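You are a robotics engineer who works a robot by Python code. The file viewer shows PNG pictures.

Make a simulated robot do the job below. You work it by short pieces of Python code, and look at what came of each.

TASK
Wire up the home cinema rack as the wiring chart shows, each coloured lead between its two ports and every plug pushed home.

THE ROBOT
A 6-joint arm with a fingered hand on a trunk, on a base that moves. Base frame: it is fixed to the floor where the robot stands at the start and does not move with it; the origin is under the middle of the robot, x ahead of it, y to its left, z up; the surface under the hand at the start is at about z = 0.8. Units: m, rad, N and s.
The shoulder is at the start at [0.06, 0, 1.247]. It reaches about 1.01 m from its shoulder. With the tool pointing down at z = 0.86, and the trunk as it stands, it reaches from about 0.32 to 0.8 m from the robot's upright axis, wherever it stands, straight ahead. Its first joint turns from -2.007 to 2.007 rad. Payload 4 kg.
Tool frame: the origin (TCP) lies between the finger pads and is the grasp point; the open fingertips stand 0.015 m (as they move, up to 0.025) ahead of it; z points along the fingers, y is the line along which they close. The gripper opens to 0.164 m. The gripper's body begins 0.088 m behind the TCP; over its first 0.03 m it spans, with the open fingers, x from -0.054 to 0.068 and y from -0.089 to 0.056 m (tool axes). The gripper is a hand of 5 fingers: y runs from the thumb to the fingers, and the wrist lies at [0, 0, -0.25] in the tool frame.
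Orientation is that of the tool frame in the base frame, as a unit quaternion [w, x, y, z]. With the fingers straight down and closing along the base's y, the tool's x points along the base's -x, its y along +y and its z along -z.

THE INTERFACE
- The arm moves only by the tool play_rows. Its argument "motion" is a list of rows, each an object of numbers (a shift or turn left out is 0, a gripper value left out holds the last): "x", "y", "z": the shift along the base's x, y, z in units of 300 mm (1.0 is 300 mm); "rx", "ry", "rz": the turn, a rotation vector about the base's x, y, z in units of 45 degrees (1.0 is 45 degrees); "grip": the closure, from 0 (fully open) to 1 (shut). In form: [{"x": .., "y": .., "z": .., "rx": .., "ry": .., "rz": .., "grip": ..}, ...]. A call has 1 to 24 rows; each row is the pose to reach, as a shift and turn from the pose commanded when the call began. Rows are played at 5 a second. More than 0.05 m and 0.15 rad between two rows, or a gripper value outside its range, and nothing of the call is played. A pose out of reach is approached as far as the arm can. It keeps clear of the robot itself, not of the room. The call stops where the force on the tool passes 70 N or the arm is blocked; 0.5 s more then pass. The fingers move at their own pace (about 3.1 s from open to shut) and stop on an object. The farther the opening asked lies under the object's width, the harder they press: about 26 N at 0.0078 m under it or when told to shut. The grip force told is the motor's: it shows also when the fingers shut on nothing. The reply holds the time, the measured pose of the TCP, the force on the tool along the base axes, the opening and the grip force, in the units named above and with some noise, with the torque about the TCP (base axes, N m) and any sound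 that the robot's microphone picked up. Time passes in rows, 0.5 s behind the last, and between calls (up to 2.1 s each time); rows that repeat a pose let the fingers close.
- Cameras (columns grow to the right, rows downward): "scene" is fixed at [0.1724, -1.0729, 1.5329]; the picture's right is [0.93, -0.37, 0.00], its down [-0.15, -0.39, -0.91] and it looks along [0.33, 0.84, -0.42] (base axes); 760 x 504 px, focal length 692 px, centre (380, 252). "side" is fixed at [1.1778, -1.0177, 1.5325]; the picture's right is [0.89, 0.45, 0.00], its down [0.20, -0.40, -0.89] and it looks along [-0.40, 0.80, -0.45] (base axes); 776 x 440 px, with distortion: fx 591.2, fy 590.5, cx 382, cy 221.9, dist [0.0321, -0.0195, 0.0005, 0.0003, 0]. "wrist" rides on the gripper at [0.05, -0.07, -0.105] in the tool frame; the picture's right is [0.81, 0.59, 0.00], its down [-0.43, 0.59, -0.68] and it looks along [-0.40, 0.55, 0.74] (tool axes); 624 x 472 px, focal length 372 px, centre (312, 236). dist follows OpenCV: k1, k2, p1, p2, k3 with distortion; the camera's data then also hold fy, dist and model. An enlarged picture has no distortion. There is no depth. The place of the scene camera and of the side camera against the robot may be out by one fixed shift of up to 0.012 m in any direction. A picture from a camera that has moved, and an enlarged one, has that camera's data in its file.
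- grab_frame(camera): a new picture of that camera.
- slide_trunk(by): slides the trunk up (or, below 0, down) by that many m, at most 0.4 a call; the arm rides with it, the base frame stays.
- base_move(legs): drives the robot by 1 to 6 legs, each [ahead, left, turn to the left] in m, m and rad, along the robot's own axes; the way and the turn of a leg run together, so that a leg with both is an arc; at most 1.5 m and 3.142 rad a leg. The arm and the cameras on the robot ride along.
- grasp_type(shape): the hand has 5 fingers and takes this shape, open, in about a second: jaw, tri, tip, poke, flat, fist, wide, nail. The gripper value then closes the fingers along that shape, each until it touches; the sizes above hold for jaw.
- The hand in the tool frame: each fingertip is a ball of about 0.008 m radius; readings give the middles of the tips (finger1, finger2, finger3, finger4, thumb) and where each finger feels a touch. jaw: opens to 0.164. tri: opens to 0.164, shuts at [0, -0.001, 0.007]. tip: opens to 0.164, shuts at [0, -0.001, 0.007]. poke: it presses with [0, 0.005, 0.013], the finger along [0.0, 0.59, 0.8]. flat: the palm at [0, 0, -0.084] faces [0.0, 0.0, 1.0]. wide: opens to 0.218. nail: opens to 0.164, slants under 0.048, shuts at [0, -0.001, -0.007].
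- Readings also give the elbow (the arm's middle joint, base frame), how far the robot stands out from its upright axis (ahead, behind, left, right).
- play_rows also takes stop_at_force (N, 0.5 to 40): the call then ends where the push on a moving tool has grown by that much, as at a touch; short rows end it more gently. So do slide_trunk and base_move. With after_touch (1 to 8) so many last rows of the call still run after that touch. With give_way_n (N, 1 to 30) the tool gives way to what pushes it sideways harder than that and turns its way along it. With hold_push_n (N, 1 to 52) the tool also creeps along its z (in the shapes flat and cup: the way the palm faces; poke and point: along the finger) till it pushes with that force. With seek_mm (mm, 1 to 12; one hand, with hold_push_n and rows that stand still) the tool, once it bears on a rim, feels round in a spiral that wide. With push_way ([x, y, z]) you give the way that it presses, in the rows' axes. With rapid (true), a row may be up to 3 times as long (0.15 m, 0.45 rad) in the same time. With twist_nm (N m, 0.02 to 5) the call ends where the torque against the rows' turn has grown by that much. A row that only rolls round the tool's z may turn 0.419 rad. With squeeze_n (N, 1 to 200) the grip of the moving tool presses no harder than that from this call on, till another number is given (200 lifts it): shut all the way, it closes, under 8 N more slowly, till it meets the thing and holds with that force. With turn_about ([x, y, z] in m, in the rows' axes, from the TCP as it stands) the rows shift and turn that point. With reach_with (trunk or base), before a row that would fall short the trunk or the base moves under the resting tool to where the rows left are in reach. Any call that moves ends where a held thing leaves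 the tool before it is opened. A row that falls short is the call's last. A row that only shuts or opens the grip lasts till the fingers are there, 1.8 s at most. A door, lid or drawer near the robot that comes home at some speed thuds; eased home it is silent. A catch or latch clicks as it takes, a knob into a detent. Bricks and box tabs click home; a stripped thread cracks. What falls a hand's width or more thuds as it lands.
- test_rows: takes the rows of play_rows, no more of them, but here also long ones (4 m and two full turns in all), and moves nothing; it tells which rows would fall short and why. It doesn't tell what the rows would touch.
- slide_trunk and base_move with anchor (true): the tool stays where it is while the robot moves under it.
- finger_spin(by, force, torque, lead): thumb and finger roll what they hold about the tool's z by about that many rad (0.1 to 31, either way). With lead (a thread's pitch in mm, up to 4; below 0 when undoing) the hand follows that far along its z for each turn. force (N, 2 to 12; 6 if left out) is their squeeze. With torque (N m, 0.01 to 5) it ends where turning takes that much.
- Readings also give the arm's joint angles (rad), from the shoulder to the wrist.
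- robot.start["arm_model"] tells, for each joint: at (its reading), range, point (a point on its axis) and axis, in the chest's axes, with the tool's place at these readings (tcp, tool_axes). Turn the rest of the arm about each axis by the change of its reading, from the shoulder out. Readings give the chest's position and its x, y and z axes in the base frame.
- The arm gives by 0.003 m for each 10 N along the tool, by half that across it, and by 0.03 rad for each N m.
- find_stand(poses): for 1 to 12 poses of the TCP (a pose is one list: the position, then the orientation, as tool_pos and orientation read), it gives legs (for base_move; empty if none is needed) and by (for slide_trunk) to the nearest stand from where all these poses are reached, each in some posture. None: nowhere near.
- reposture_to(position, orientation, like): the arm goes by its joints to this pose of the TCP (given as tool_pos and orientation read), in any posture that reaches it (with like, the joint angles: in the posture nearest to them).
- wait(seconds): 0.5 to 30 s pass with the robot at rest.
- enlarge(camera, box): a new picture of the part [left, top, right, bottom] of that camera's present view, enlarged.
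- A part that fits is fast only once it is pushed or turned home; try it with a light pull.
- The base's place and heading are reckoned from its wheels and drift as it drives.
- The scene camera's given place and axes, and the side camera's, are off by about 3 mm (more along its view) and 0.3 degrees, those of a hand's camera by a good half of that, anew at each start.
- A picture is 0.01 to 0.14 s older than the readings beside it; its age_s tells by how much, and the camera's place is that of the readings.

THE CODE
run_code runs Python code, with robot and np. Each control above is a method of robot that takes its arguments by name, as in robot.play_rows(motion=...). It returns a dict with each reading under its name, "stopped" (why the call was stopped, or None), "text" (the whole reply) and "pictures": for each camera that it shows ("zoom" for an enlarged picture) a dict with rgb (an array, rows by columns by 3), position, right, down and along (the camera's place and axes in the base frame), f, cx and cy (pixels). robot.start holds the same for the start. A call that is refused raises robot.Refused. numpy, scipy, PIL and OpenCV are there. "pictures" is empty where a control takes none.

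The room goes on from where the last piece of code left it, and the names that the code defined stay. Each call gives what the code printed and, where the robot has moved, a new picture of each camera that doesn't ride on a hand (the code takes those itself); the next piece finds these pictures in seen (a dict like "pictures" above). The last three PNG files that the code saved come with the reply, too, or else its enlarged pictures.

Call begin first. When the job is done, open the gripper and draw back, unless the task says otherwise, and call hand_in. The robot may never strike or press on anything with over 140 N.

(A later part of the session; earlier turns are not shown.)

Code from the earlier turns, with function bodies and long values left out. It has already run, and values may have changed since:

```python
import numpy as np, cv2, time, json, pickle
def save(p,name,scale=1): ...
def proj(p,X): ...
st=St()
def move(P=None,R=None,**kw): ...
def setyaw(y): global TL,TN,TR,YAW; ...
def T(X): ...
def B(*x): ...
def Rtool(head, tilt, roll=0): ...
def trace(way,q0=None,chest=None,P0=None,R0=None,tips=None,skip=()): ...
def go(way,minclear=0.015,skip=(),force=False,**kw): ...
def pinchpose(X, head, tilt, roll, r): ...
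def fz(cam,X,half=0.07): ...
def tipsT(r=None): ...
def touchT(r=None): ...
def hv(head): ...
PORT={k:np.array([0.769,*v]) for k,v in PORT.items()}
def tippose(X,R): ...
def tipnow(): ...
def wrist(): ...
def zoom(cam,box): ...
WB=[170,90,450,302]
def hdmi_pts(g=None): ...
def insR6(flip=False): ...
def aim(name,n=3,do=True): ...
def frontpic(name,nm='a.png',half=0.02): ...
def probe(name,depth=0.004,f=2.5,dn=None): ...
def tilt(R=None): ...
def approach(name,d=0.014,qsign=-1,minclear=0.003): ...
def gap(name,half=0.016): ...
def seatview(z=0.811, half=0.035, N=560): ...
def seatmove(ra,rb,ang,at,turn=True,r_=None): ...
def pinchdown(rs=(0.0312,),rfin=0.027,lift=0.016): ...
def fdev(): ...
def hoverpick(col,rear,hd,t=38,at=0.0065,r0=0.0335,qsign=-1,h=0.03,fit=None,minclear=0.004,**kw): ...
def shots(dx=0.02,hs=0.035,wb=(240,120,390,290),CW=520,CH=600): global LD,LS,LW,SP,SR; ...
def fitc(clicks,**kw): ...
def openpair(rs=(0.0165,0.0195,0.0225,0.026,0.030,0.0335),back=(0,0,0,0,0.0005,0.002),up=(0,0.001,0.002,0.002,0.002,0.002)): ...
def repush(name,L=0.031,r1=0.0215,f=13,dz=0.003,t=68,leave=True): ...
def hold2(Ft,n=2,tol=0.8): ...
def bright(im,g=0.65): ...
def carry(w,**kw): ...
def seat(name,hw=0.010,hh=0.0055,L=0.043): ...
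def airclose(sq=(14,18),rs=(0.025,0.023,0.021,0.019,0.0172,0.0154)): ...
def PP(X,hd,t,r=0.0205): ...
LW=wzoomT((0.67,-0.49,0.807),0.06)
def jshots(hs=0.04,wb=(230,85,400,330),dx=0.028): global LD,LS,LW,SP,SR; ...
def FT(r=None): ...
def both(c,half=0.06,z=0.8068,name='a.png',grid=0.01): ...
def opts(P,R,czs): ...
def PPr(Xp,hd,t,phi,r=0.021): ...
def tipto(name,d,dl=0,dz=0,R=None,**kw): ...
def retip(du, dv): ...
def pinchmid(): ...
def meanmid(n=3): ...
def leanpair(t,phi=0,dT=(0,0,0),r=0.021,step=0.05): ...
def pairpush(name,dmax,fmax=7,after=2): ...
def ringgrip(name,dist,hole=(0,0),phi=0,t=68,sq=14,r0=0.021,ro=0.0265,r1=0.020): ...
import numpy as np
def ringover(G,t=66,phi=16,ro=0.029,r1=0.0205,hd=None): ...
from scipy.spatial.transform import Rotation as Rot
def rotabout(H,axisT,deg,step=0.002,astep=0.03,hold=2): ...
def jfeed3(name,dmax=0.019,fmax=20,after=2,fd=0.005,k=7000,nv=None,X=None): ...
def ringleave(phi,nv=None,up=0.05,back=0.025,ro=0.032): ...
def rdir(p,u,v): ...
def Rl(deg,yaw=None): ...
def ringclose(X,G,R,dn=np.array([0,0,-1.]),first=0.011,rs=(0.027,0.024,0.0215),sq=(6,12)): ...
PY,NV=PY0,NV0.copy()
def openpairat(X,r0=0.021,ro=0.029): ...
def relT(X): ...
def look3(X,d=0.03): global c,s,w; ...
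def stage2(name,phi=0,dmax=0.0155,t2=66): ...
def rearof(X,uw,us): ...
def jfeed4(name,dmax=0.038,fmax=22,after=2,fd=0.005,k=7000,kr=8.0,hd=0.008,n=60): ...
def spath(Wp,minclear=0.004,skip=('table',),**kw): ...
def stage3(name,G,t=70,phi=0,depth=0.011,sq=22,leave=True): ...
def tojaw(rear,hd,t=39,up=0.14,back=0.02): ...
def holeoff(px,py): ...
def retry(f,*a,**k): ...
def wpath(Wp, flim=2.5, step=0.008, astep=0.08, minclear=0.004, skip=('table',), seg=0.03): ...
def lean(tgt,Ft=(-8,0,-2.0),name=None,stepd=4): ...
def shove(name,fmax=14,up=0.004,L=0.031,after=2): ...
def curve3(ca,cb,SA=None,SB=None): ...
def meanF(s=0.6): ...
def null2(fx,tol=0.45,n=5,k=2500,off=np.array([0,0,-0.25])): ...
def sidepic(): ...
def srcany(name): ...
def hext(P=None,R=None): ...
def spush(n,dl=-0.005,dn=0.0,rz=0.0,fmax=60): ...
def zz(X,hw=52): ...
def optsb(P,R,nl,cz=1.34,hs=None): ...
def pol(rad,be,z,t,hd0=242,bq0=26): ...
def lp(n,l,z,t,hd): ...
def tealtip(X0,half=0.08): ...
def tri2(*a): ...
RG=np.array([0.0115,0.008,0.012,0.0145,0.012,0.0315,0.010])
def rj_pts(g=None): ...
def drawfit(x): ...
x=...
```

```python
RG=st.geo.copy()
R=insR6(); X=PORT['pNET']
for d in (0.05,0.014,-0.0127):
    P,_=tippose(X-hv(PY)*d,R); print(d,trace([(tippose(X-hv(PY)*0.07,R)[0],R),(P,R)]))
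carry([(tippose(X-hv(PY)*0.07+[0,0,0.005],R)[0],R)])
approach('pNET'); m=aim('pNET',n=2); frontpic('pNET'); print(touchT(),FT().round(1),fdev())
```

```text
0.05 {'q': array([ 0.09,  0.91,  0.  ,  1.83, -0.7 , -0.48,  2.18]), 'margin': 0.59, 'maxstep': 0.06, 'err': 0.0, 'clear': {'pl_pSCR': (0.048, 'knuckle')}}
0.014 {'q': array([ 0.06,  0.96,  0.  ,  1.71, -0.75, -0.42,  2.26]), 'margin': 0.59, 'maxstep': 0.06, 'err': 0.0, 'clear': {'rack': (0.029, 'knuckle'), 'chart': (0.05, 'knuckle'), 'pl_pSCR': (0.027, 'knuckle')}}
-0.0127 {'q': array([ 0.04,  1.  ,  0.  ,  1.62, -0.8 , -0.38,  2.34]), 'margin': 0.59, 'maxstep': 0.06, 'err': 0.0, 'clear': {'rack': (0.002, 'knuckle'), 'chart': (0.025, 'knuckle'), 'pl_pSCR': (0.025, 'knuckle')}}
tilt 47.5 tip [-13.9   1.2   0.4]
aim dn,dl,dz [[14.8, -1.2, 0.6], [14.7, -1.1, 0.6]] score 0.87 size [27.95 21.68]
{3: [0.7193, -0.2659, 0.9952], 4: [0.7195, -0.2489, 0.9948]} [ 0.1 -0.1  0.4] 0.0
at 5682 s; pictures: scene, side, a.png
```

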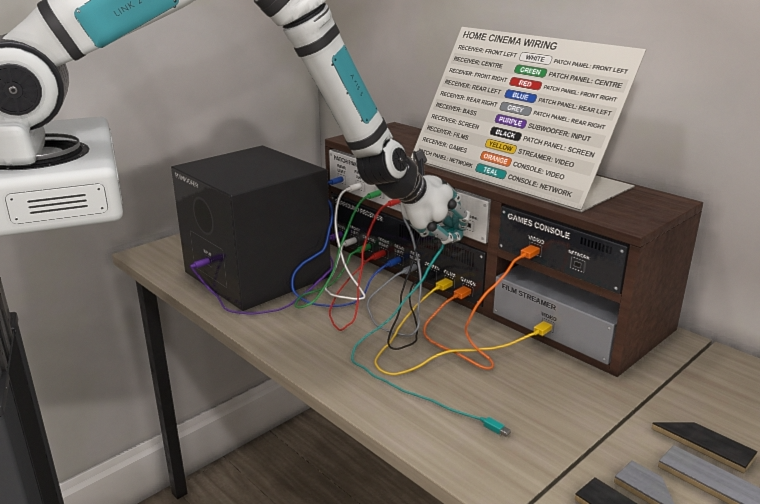

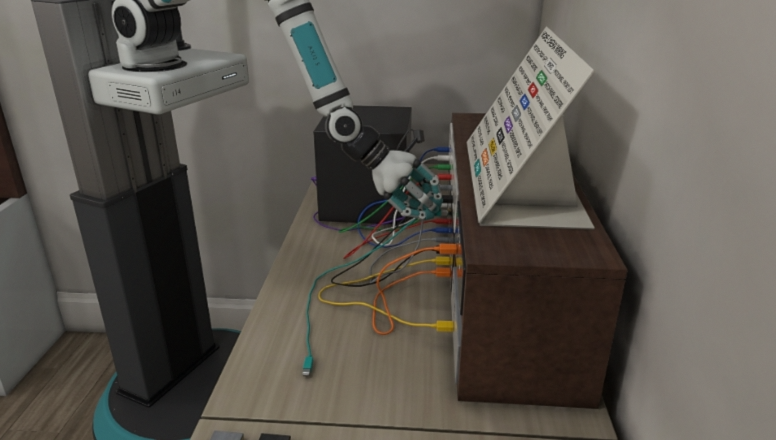

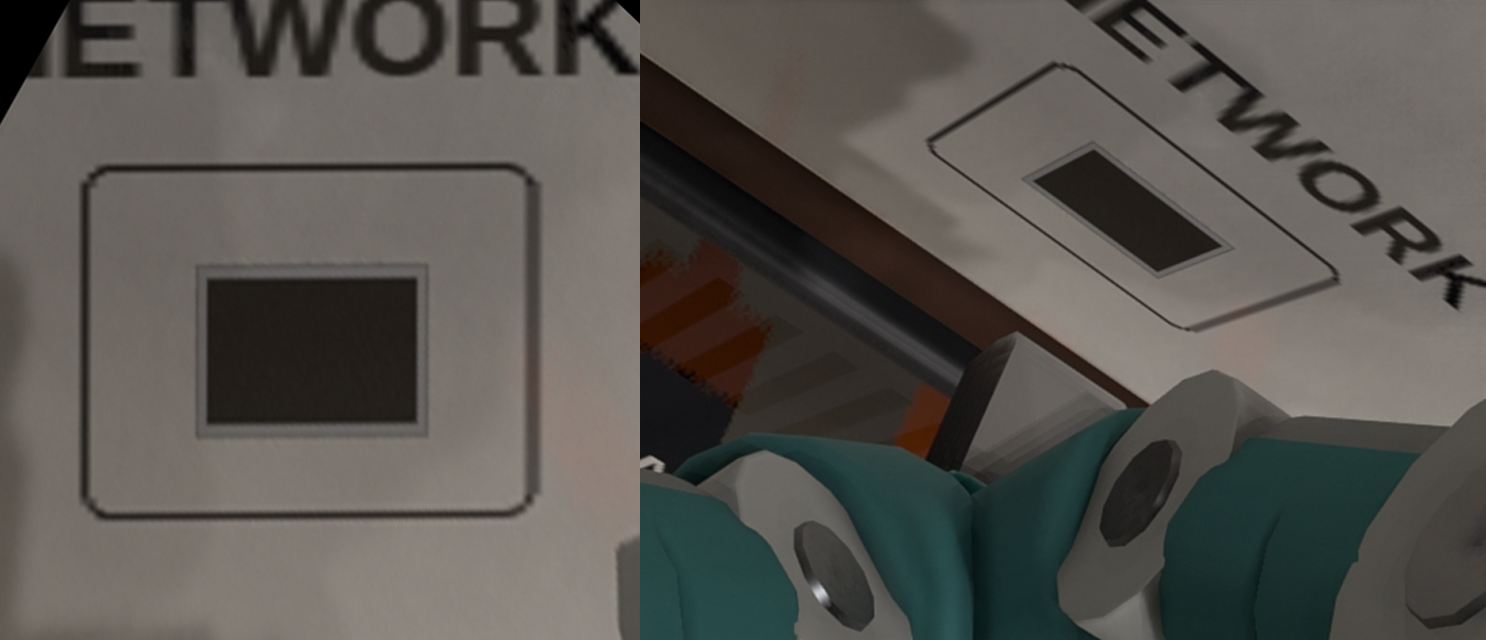

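```python
o=holeoff(312,351); move(st.P+B(0,o[0],o[1]),hold=2,quiet=True)
move(st.P+NV*0.009,step=0.003,hold=2,quiet=True); print(((tipnow()-PORT['pNET'])*1000).round(1),FT().round(1))
frontpic('pNET'); save(np.hstack([bright(gap('pNET',0.02),0.7),bright(fz('scene',B(PORT['pNET']-[0.01,0,0]),0.02)['rgb'][:440],0.7)]),'b.png')
```

```text
hole off [-0.2 -1.1] dn 15.0
[-3.4 -1.1 -0.6] [ 0.4 -0.1 -0.4]
Traceback (most recent call last):
  File "code663", line 3, in <module>
    frontpic('pNET'); save(np.hstack([bright(gap('pNET',0.02),0.7),bright(fz('scene',B(PORT['pNET']-[0.01,0,0]),0.02)['rgb'][:440],0.7)]),'b.png')
                           ~~~~~~~~~^^^^^^^^^^^^^^^^^^^^^^^^^^^^^^^^^^^^^^^^^^^^^^^^^^^^^^^^^^^^^^^^^^^^^^^^^^^^^^^^^^^^^^^^^^^^^^^^^^^^^
ValueError: all the input array dimensions except for the concatenation axis must match exactly, but along dimension 0, the array at index 0 has size 443 and the array at index 1 has size 440
at 5684 s; pictures: scene, side, a.png
```

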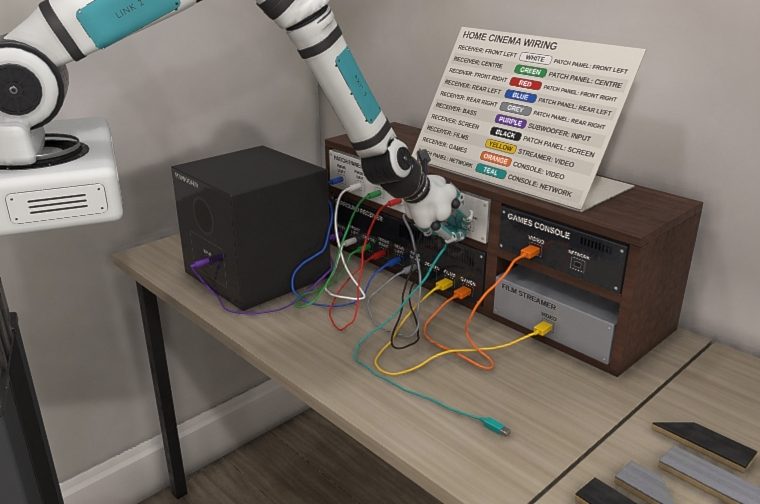

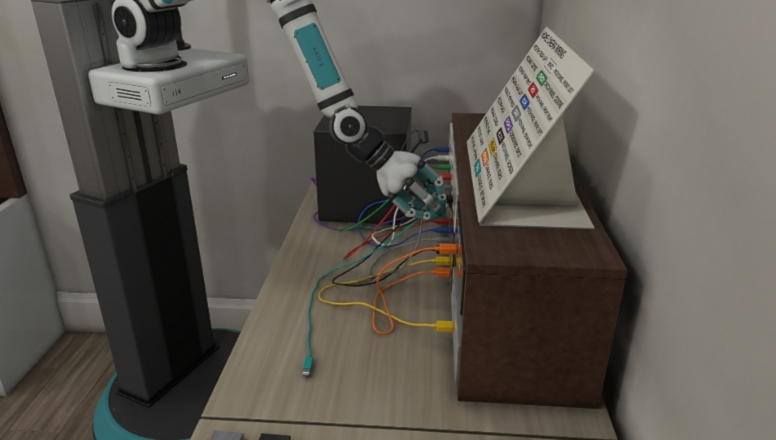

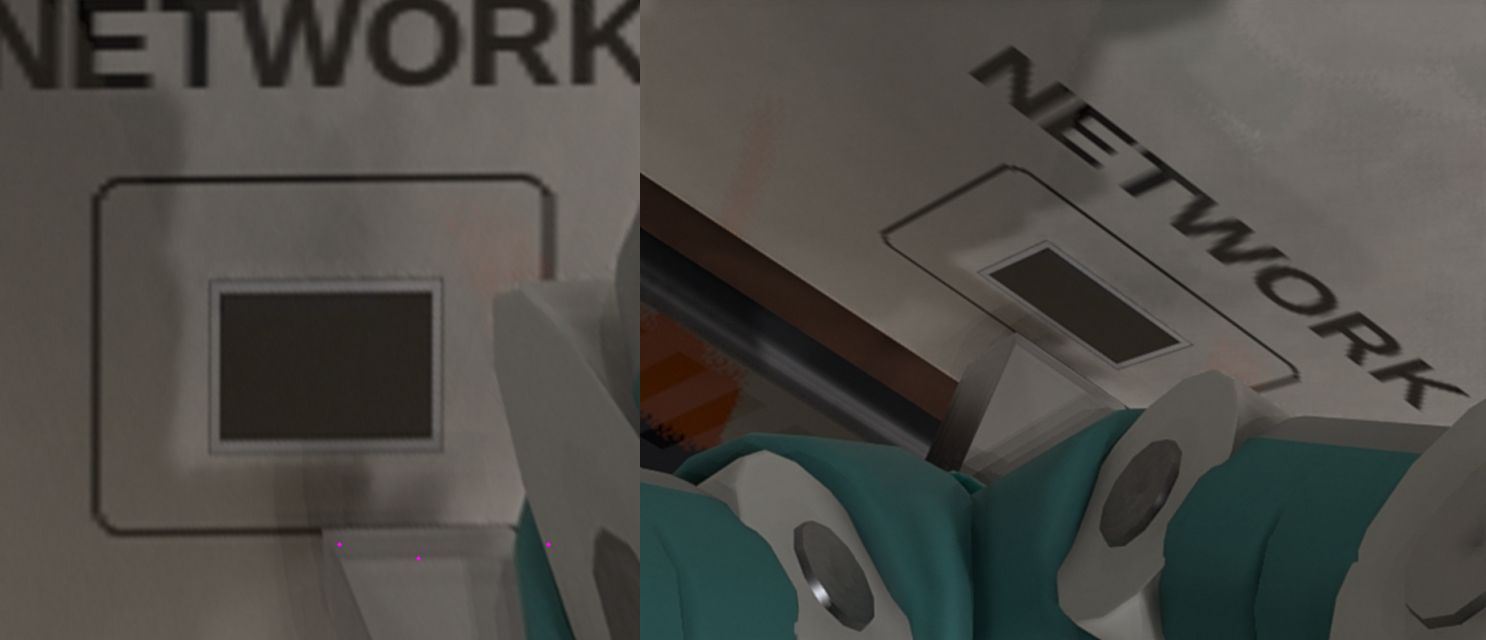

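```python
def two(name,nm='b.png',half=0.02): save(np.hstack([bright(gap(name,half)[:440],0.7),bright(fz('scene',B(PORT[name]-[0.01,0,0]),half)['rgb'][:440],0.7)]),nm)
print(holeoff(326,366)); two('pNET','a.png')
```

```text
hole off [-0.2 -1.6] dn 6.5
[-0.0002 -0.0016]
at 5684 s; pictures: a.png
```

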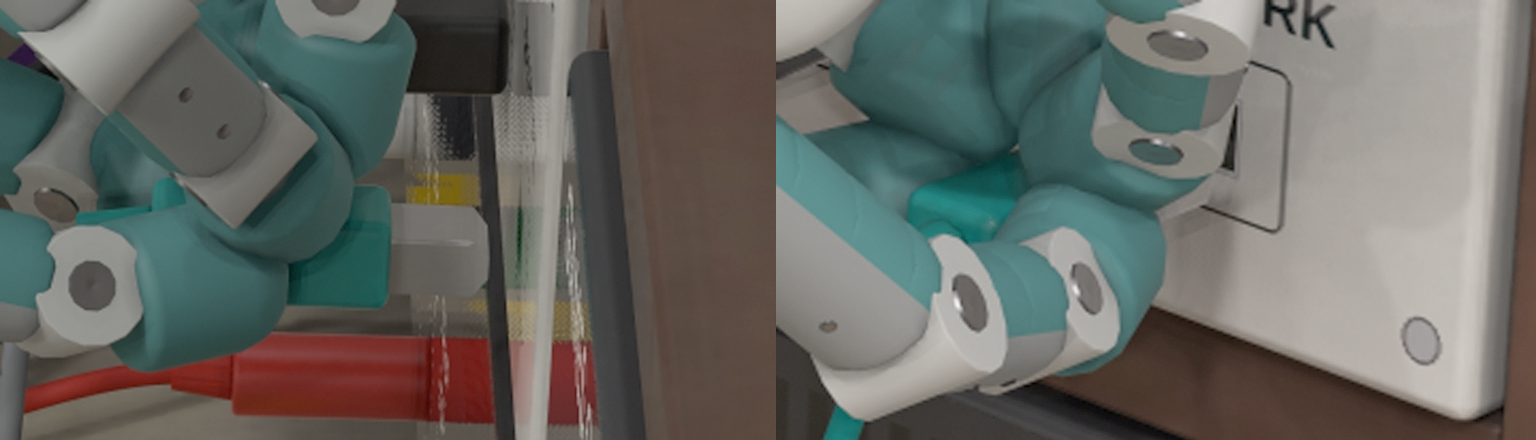

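```python
ok=probe('pNET',depth=0.005,f=2.5); two('pNET','b.png'); frontpic('pNET'); print(touchT())
```

```text
-4.0 [ 0.1 -0.1 -0.3] [] | -3.0 [ 0.1  0.1 -0.4] [] | -2.0 [-0.3  0.  -0.7] [] | -1.0 [-0.   0.5 -0.2] [] | 0.0 [ 0.2  0.2 -0.2] [] | 1.0 [-0.7  0.  -0.5] [] | 2.0 [-1.4  0.2  0.3] [] | 3.0 [-1.8  0.1  1.2] [] | 4.0 [-2.8 -0.2  1.3] [] | blocked
{3: [0.7354, -0.2652, 0.9952], 4: [0.737, -0.2492, 0.9935]}
at 5691 s; pictures: scene, side, b.png, a.png
```

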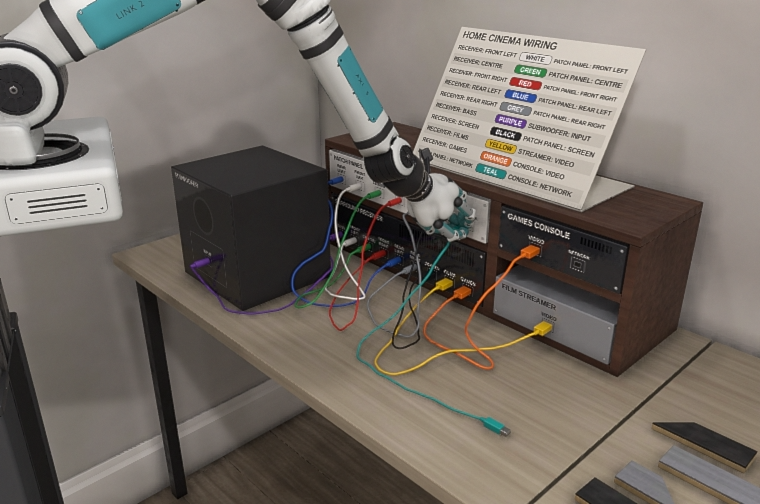

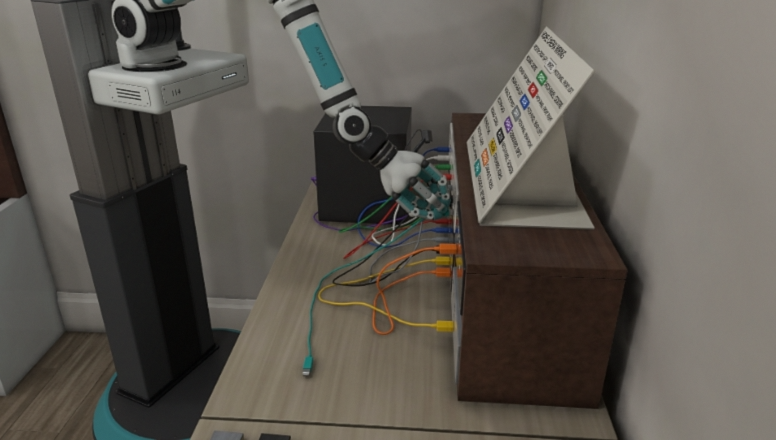

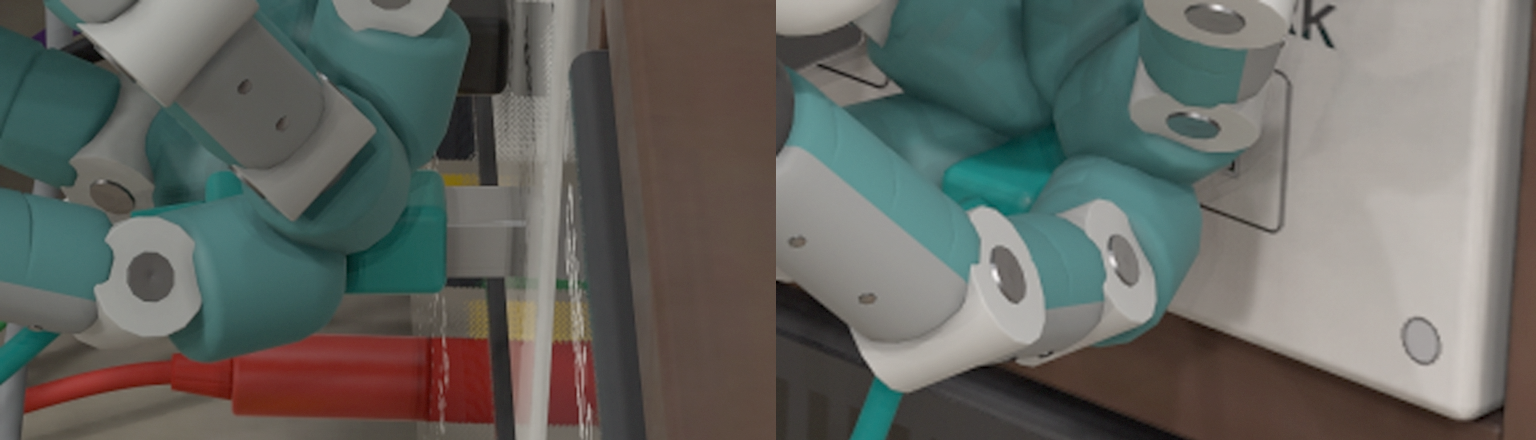

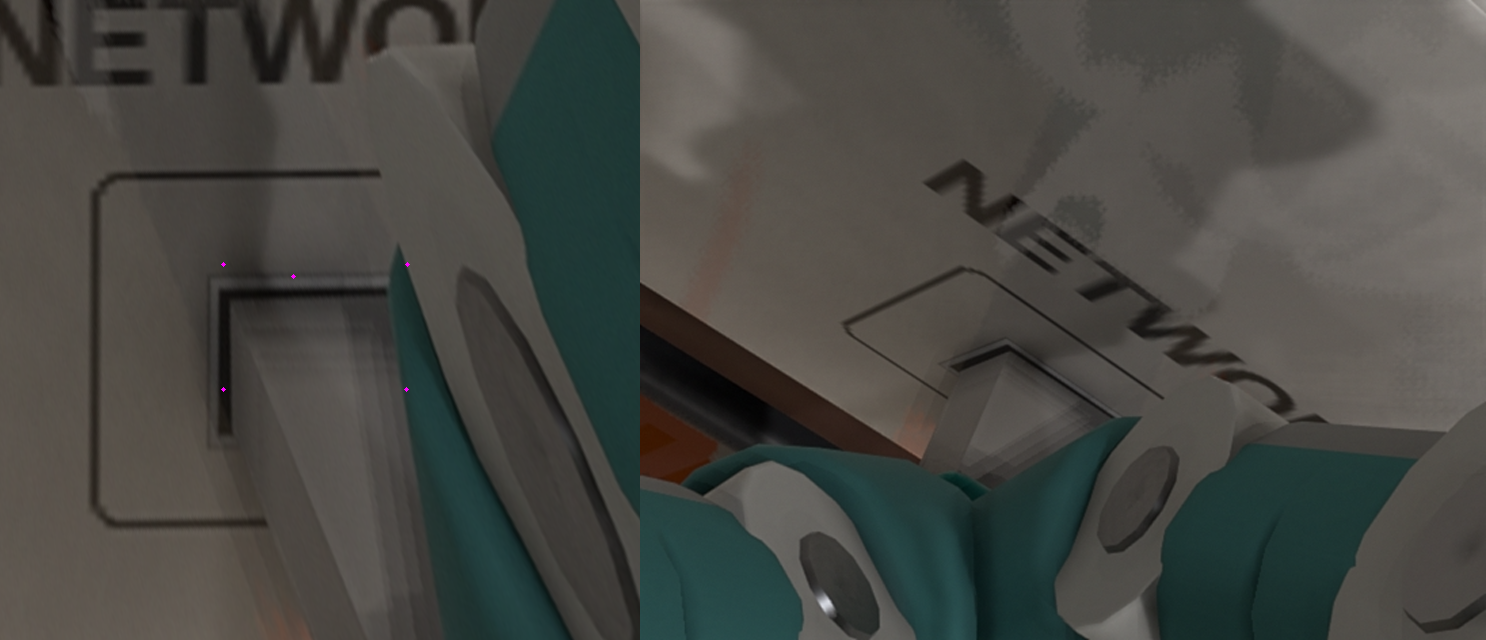

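```python
r=move(st.P+[0,0,0.001],hold=3,quiet=True); print(T(r['mean force']).round(1))
ok=jfeed4('pNET',dmax=0.016,fmax=18,after=2,hd=0.003,n=30); print(ok,touchT()); two('pNET','b.png'); frontpic('pNET')
```

```text
[-1.9  0.6  0.5]
3.9 [-2.4, 0.2, 1.0] [-0.03, -0.01] | 3.3 [-3.6, 0.5, 0.6] [-0.04, 0.02] | 6.6 [-2.9, 0.0, 0.6] [0.0, -0.0] | 8.1 [-3.5, -0.3, 0.7] [0.03, -0.01] | 8.0 [-4.7, -0.1, 0.7] [-0.06, -0.01] | 8.5 [-6.4, -0.5, 1.0] [-0.0, 0.04] | 8.4 [-6.8, 0.1, 1.4] [0.01, -0.0] | 8.8 [-7.7, -0.5, 1.6] [0.0, -0.01] | 9.9 [-9.6, 0.1, 1.8] [-0.01, -0.04] | 10.1 [-10.2, 0.8, 1.0] [0.0, 0.02] | 9.6 [-11.2, -0.2, 2.8] [0.01, -0.01] | 10.0 [-12.4, -0.1, 1.8] [-0.06, -0.02] | 13.7 [-9.5, 0.7, 1.3] [-0.03, 0.02]['heard: snap'] | 14.2 [-9.1, 0.2, 1.1] [-0.02, -0.01] | 14.3 [-10.7, -0.1, 1.6] [-0.05, -0.02] snap tilt 48.3
True {1: [0.7673, -0.2561, 1.0302], 3: [0.7463, -0.2656, 0.9977], 4: [0.7467, -0.2492, 0.9953]}
at 5704 s; pictures: scene, side, b.png, a.png
```

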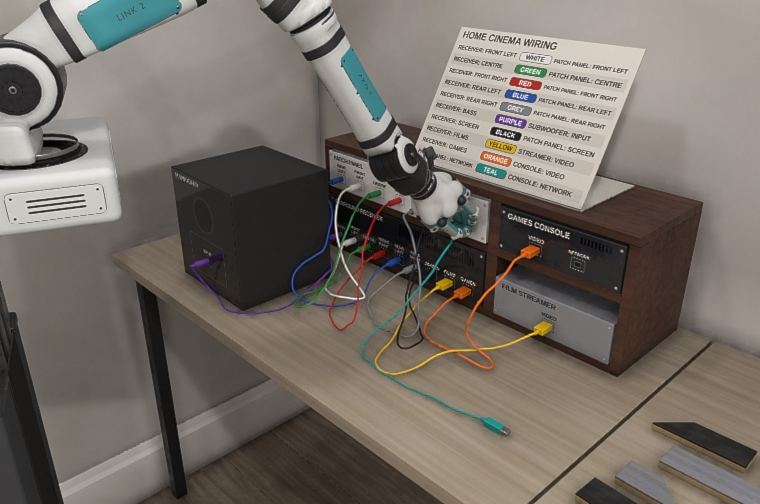

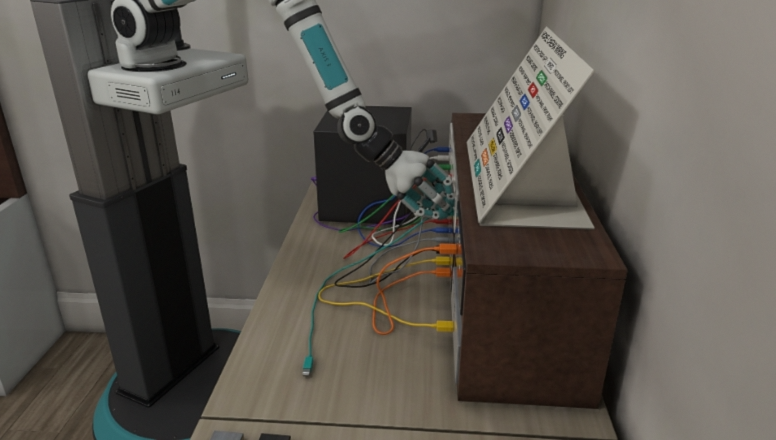

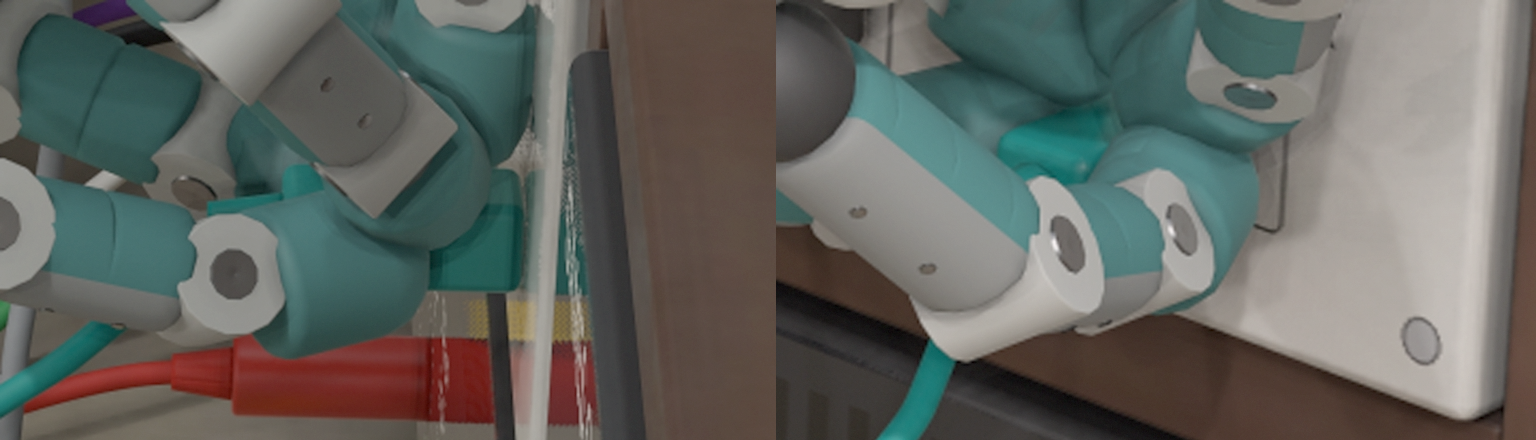

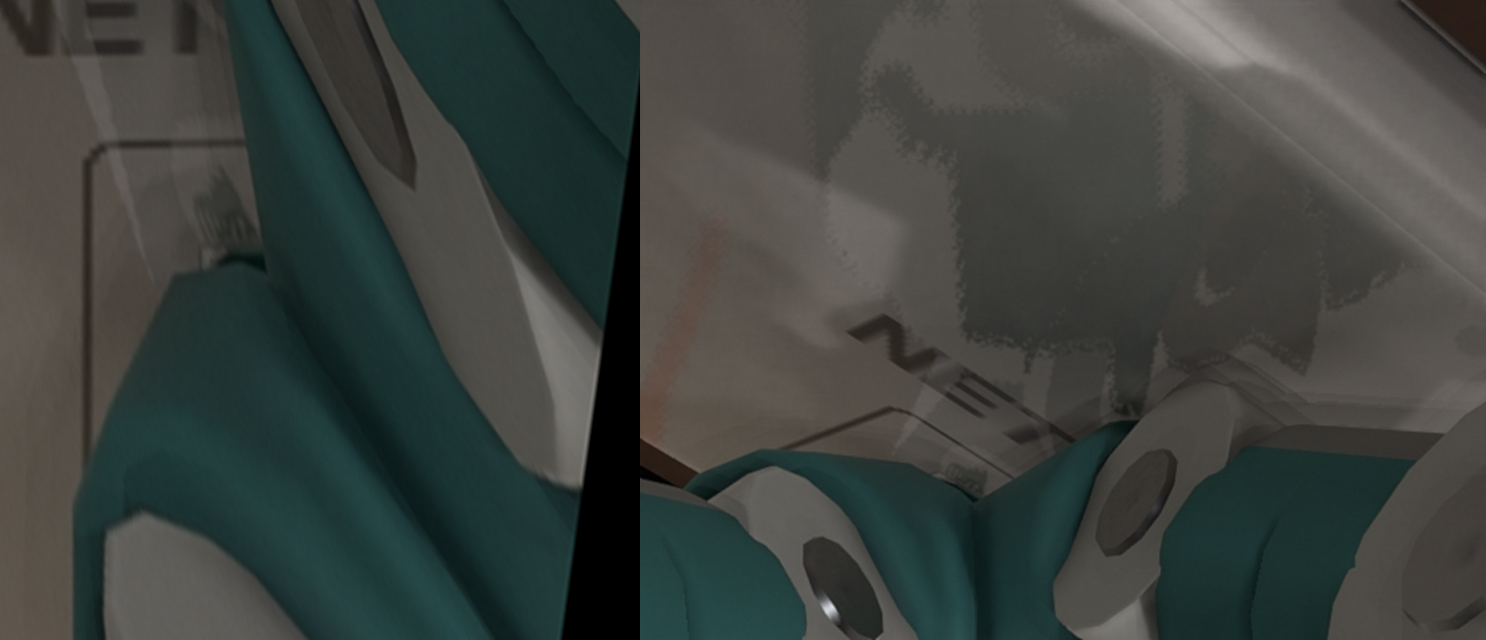

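```python
lean(74); print('pair',((tipsT()[2:4]-PORT['pNET'])*1000).round(1).tolist(),hold2((-3,0,-1.0),n=3).round(1),touchT())
g0=gap('pNET',0.024)
openpair(rs=(0.0165,0.0195,0.0225,0.026,0.030),back=(0,0,0,0,0.001),up=(0,0.001,0.002,0.002,0.002))
save(np.hstack([bright(g0,0.7),bright(gap('pNET',0.024),0.7)]),'b.png'); save(bright(wrist()['rgb'],0.7),'a.png')
```

```text
[(52, [-6.9, 0.0, -1.1], False), (56, [-8.0, -0.3, -2.8], False), (60, [-7.3, 0.4, -2.0], False), (64, [-8.0, -0.3, -2.0], False), (68, [-7.4, -0.6, -1.5], False), (72, [-8.2, 0.6, -2.1], False), (74, [-7.2, 0.0, -1.4], False)]
pair [[-20.4, -11.8, 4.1], [-20.7, 13.9, 4.4]] [-3.9  0.3 -1.4] {3: [0.7472, -0.2641, 0.9962], 4: [0.7473, -0.2472, 0.996]}
open 0.0443 [-1.8 -0.3 -0.7] {1: [0.7684, -0.2499, 1.0448]} []
at 5720 s; pictures: scene, side, b.png, a.png
```

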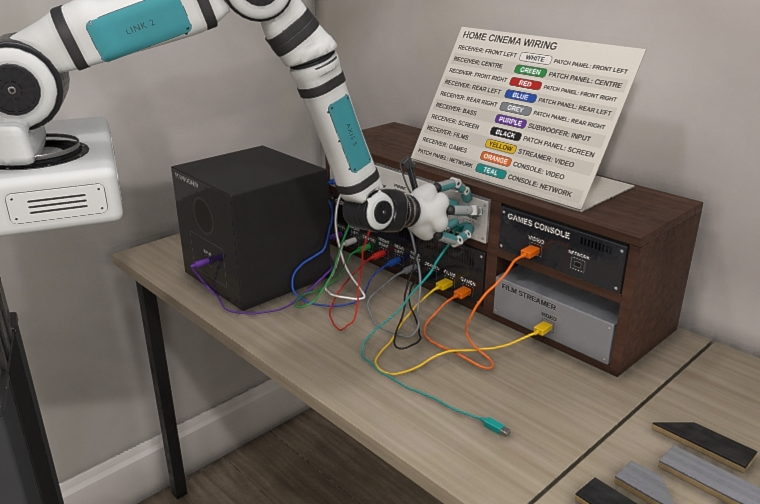

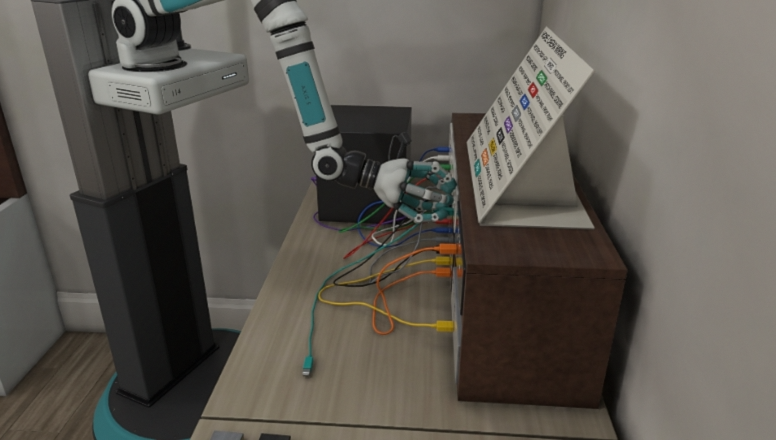

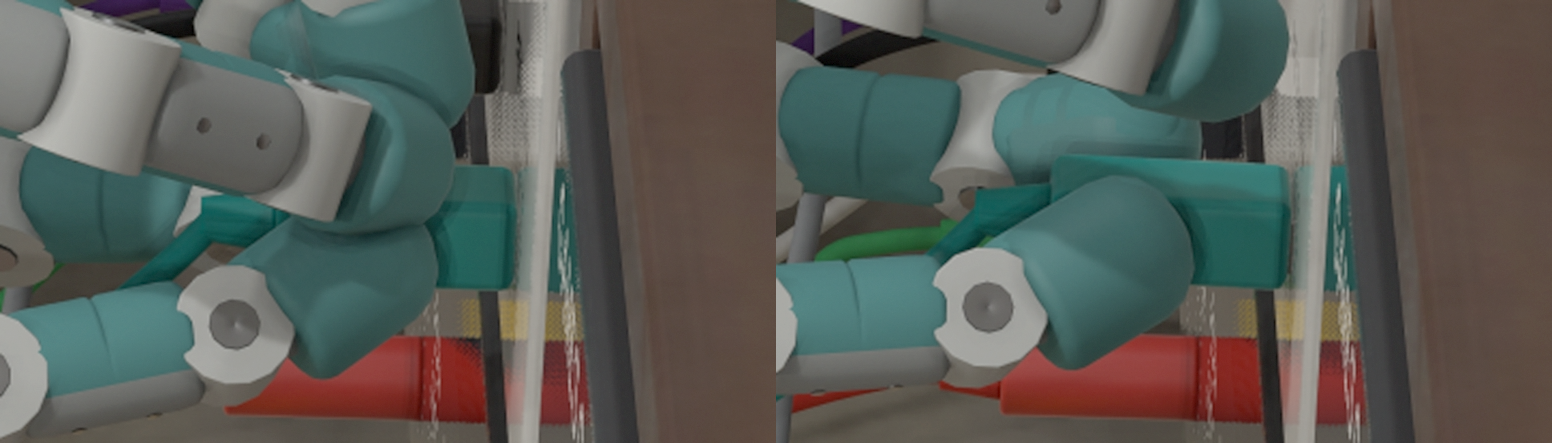

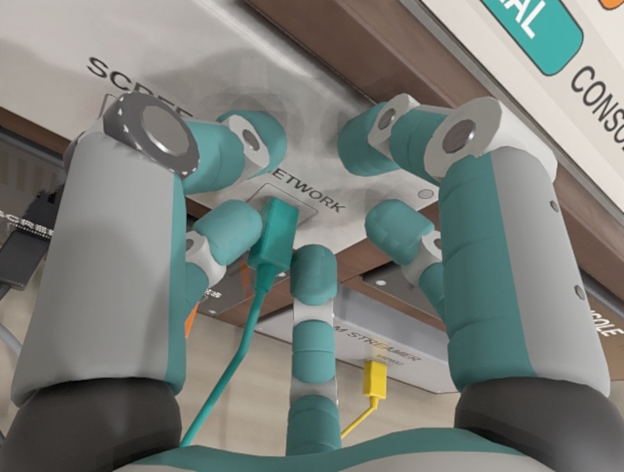

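```python
repush('pNET',L=0.0315,r1=0.0205,f=13,dz=0.004,t=76,leave=True); seat('pNET',hw=0.0075,hh=0.006)
save(np.hstack([bright(gap('pNET',0.024),0.7),bright(gap('pSCR',0.024),0.7)]),'a.png')
```

```text
behind {} [[-47.8, -11.4, 4.0], [-47.5, 13.8, 4.3]]
[(-45.0, 0.2), (-44.8, 0.0), (-41.8, -0.3), (-42.5, -2.6), (-42.0, -4.8), (-41.4, -8.0), (-41.2, -11.6), (-41.4, -14.4)] [-14.4  -2.3  -1.2] {3: [0.7349, -0.2648, 0.9905]}
[[-14.6, -2.9, -1.0], [-14.4, -2.2, -1.6], [-15.4, -1.9, -0.8], [-15.6, -2.1, -2.5]] [-16.6  -2.5  -3.5] []
left None {}
at 5741 s; pictures: scene, side, b.png, a.png
```

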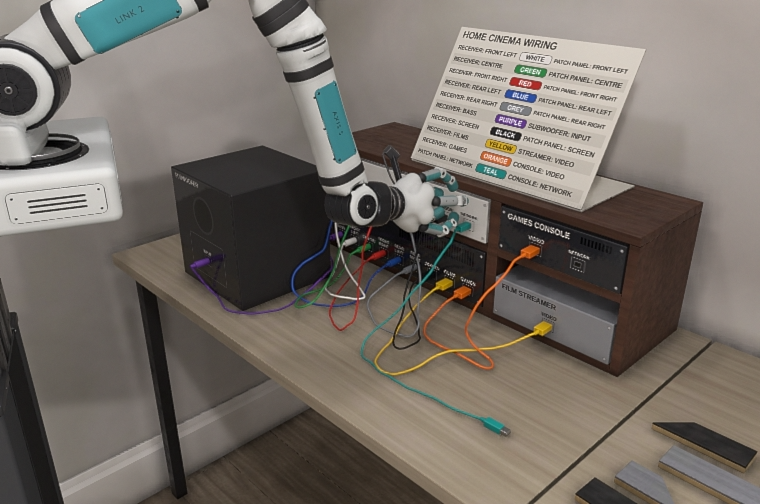

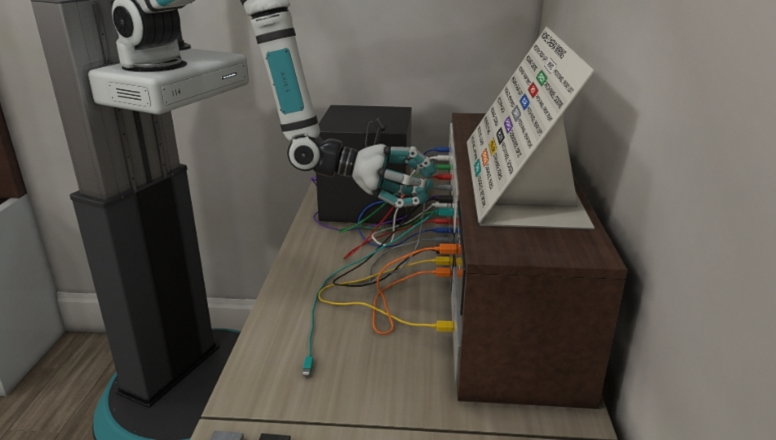

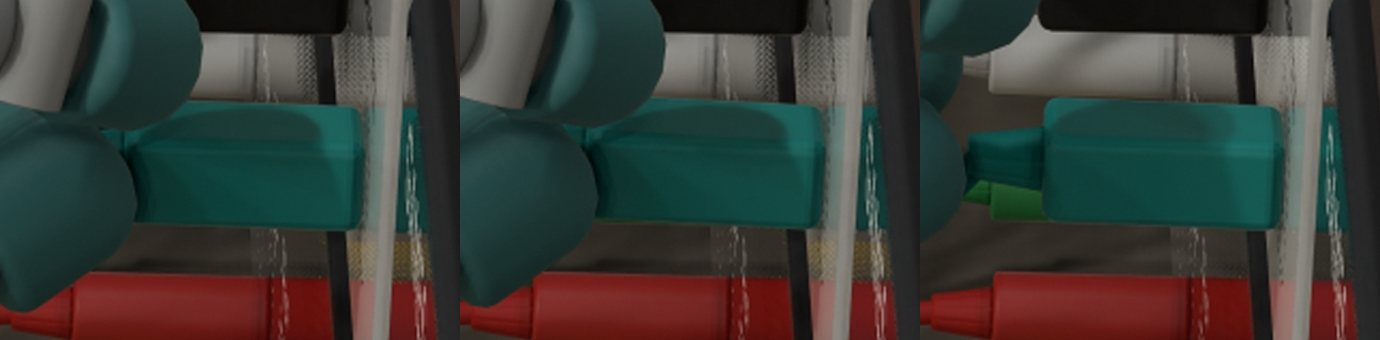

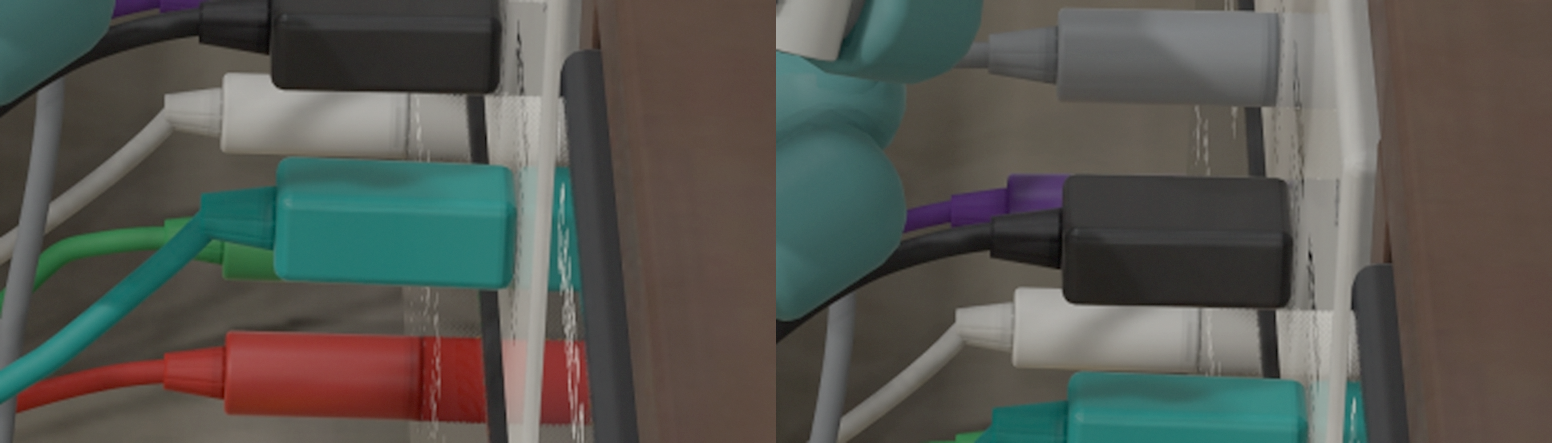

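```python
wpath([(st.P+B(-0.07,0,0.05),st.R),(B(0.55,-0.35,1.12),Rtool(-20,55,-72))],step=0.015,astep=0.1,seg=0.06)
both((0.503,-0.54),0.06,z=0.812)
P,R=pinchpose(B(0.503,-0.53,0.808),-90,38,-72,0.03); opts(P,R,[1.34]); print(np.round(st.r['joint angles'],2))
```

```text
[ 0.  -0.5  0.1] [] | [-0.5 -0.7  0. ] [] | 
1.34 [(0.92, [0.31, 1.4, 0.0, 1.25, 1.63, -0.5, 1.01], {}), (0.87, [0.31, 1.4, 0.0, 1.25, -1.51, 0.5, -2.13], {})]
[ 0.33  0.53  0.    2.24 -0.51 -0.63  2.09]
at 5746 s; pictures: scene, side, a.png
```

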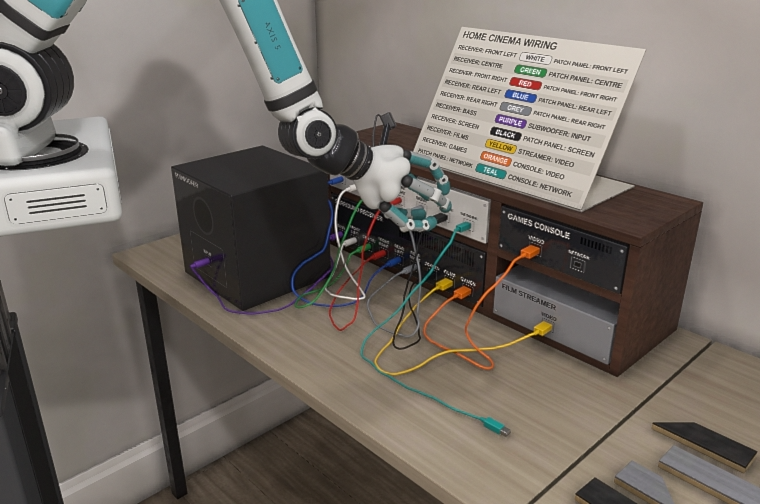

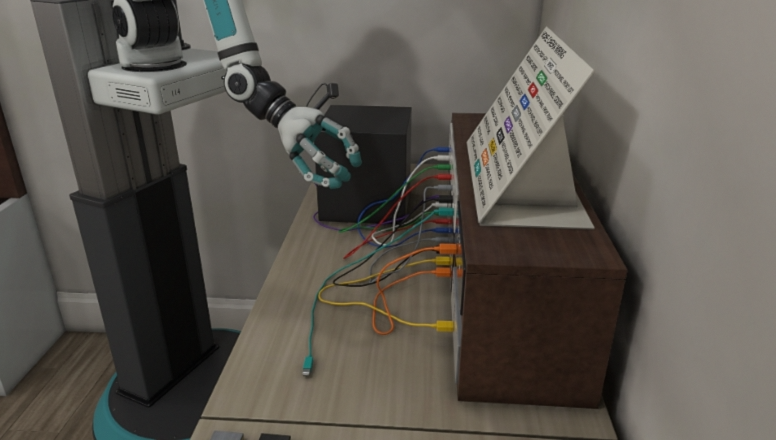

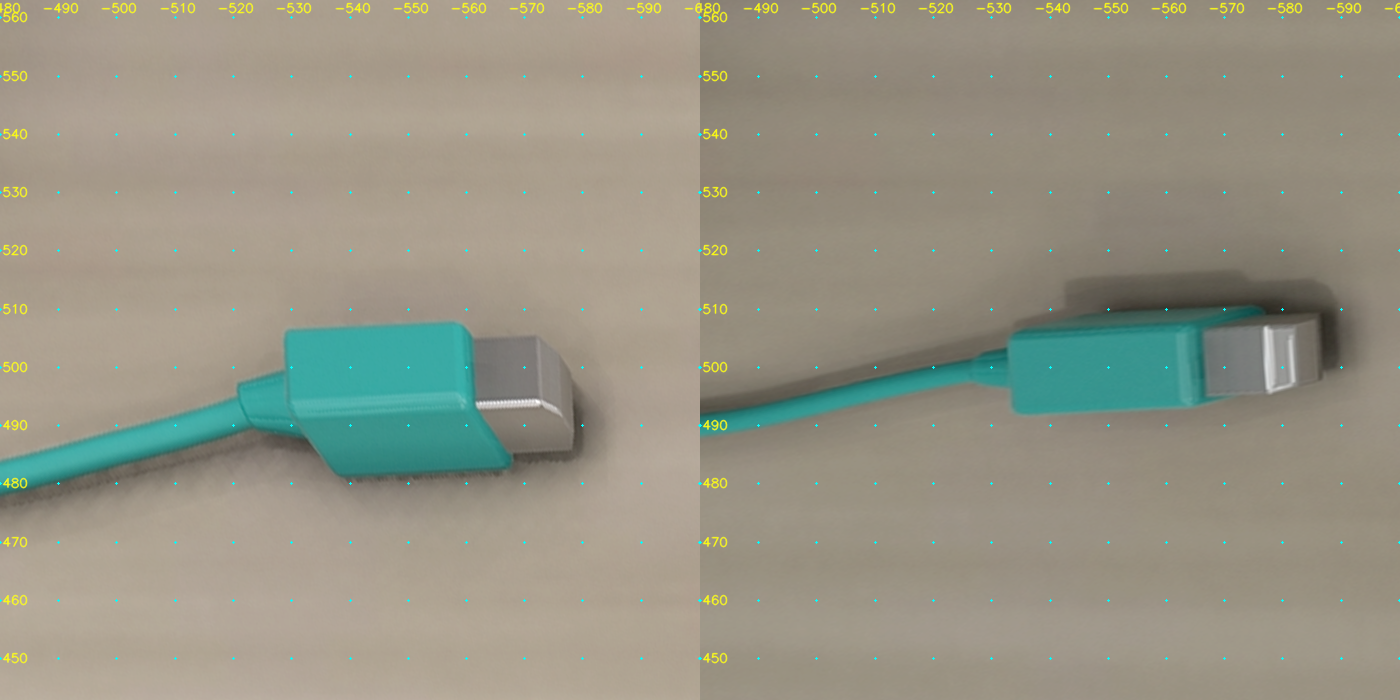

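```python
spath([(B(0.52,-0.48,1.05),Rtool(-55,48,-72))],step=0.02)
retry(hoverpick,None,(0.4995,-0.5305,0.806),-87.5,t=37,at=0.0065,r0=0.030)
save(seatview(z=0.812),'a.png'); print(np.round(st.r['joint angles'],2),st.r['opening'])
```

```text
[-0.   0.2 -1.1] []  | 
[ 0.33  1.31  0.    1.33  1.61 -0.46  0.96] 0.0429
at 5751 s; pictures: scene, side, a.png
```

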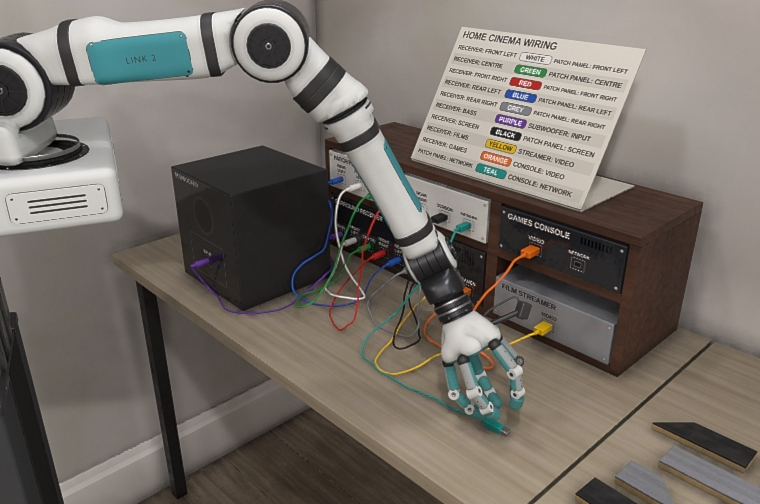

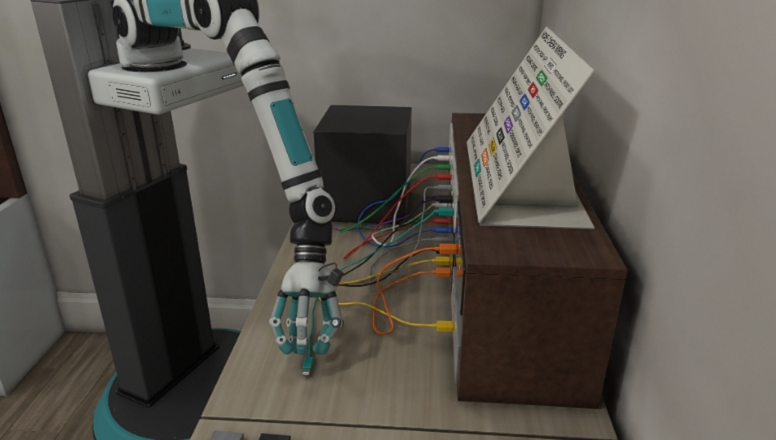

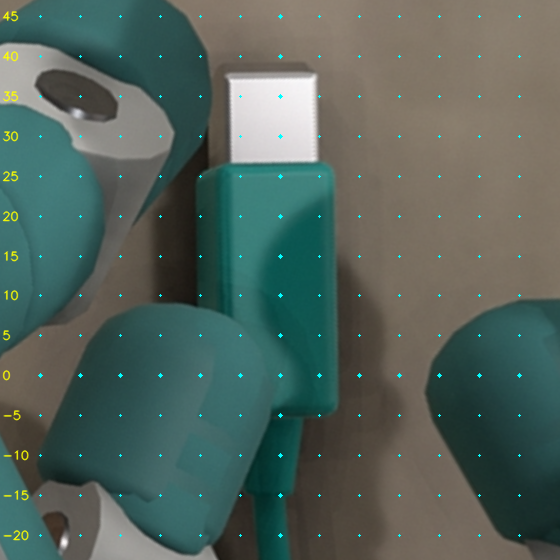

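```python
seatmove(-0.0049,-0.0001,1.2,0.0065)
go([(st.P+[0,0,0.0095-0.03],st.R)],step=0.008,hold=2,minclear=0.004,skip=('table',))
save(seatview(z=0.812),'a.png'); print(tipsT().round(4))
```

```text
[[ 0.5021 -0.5798  0.85  ]
 [ 0.4731 -0.5644  0.8366]
 [ 0.4832 -0.5374  0.8172]
 [ 0.5168 -0.5348  0.8176]
 [ 0.5301 -0.5614  0.8368]]
at 5753 s; pictures: scene, side, a.png
```

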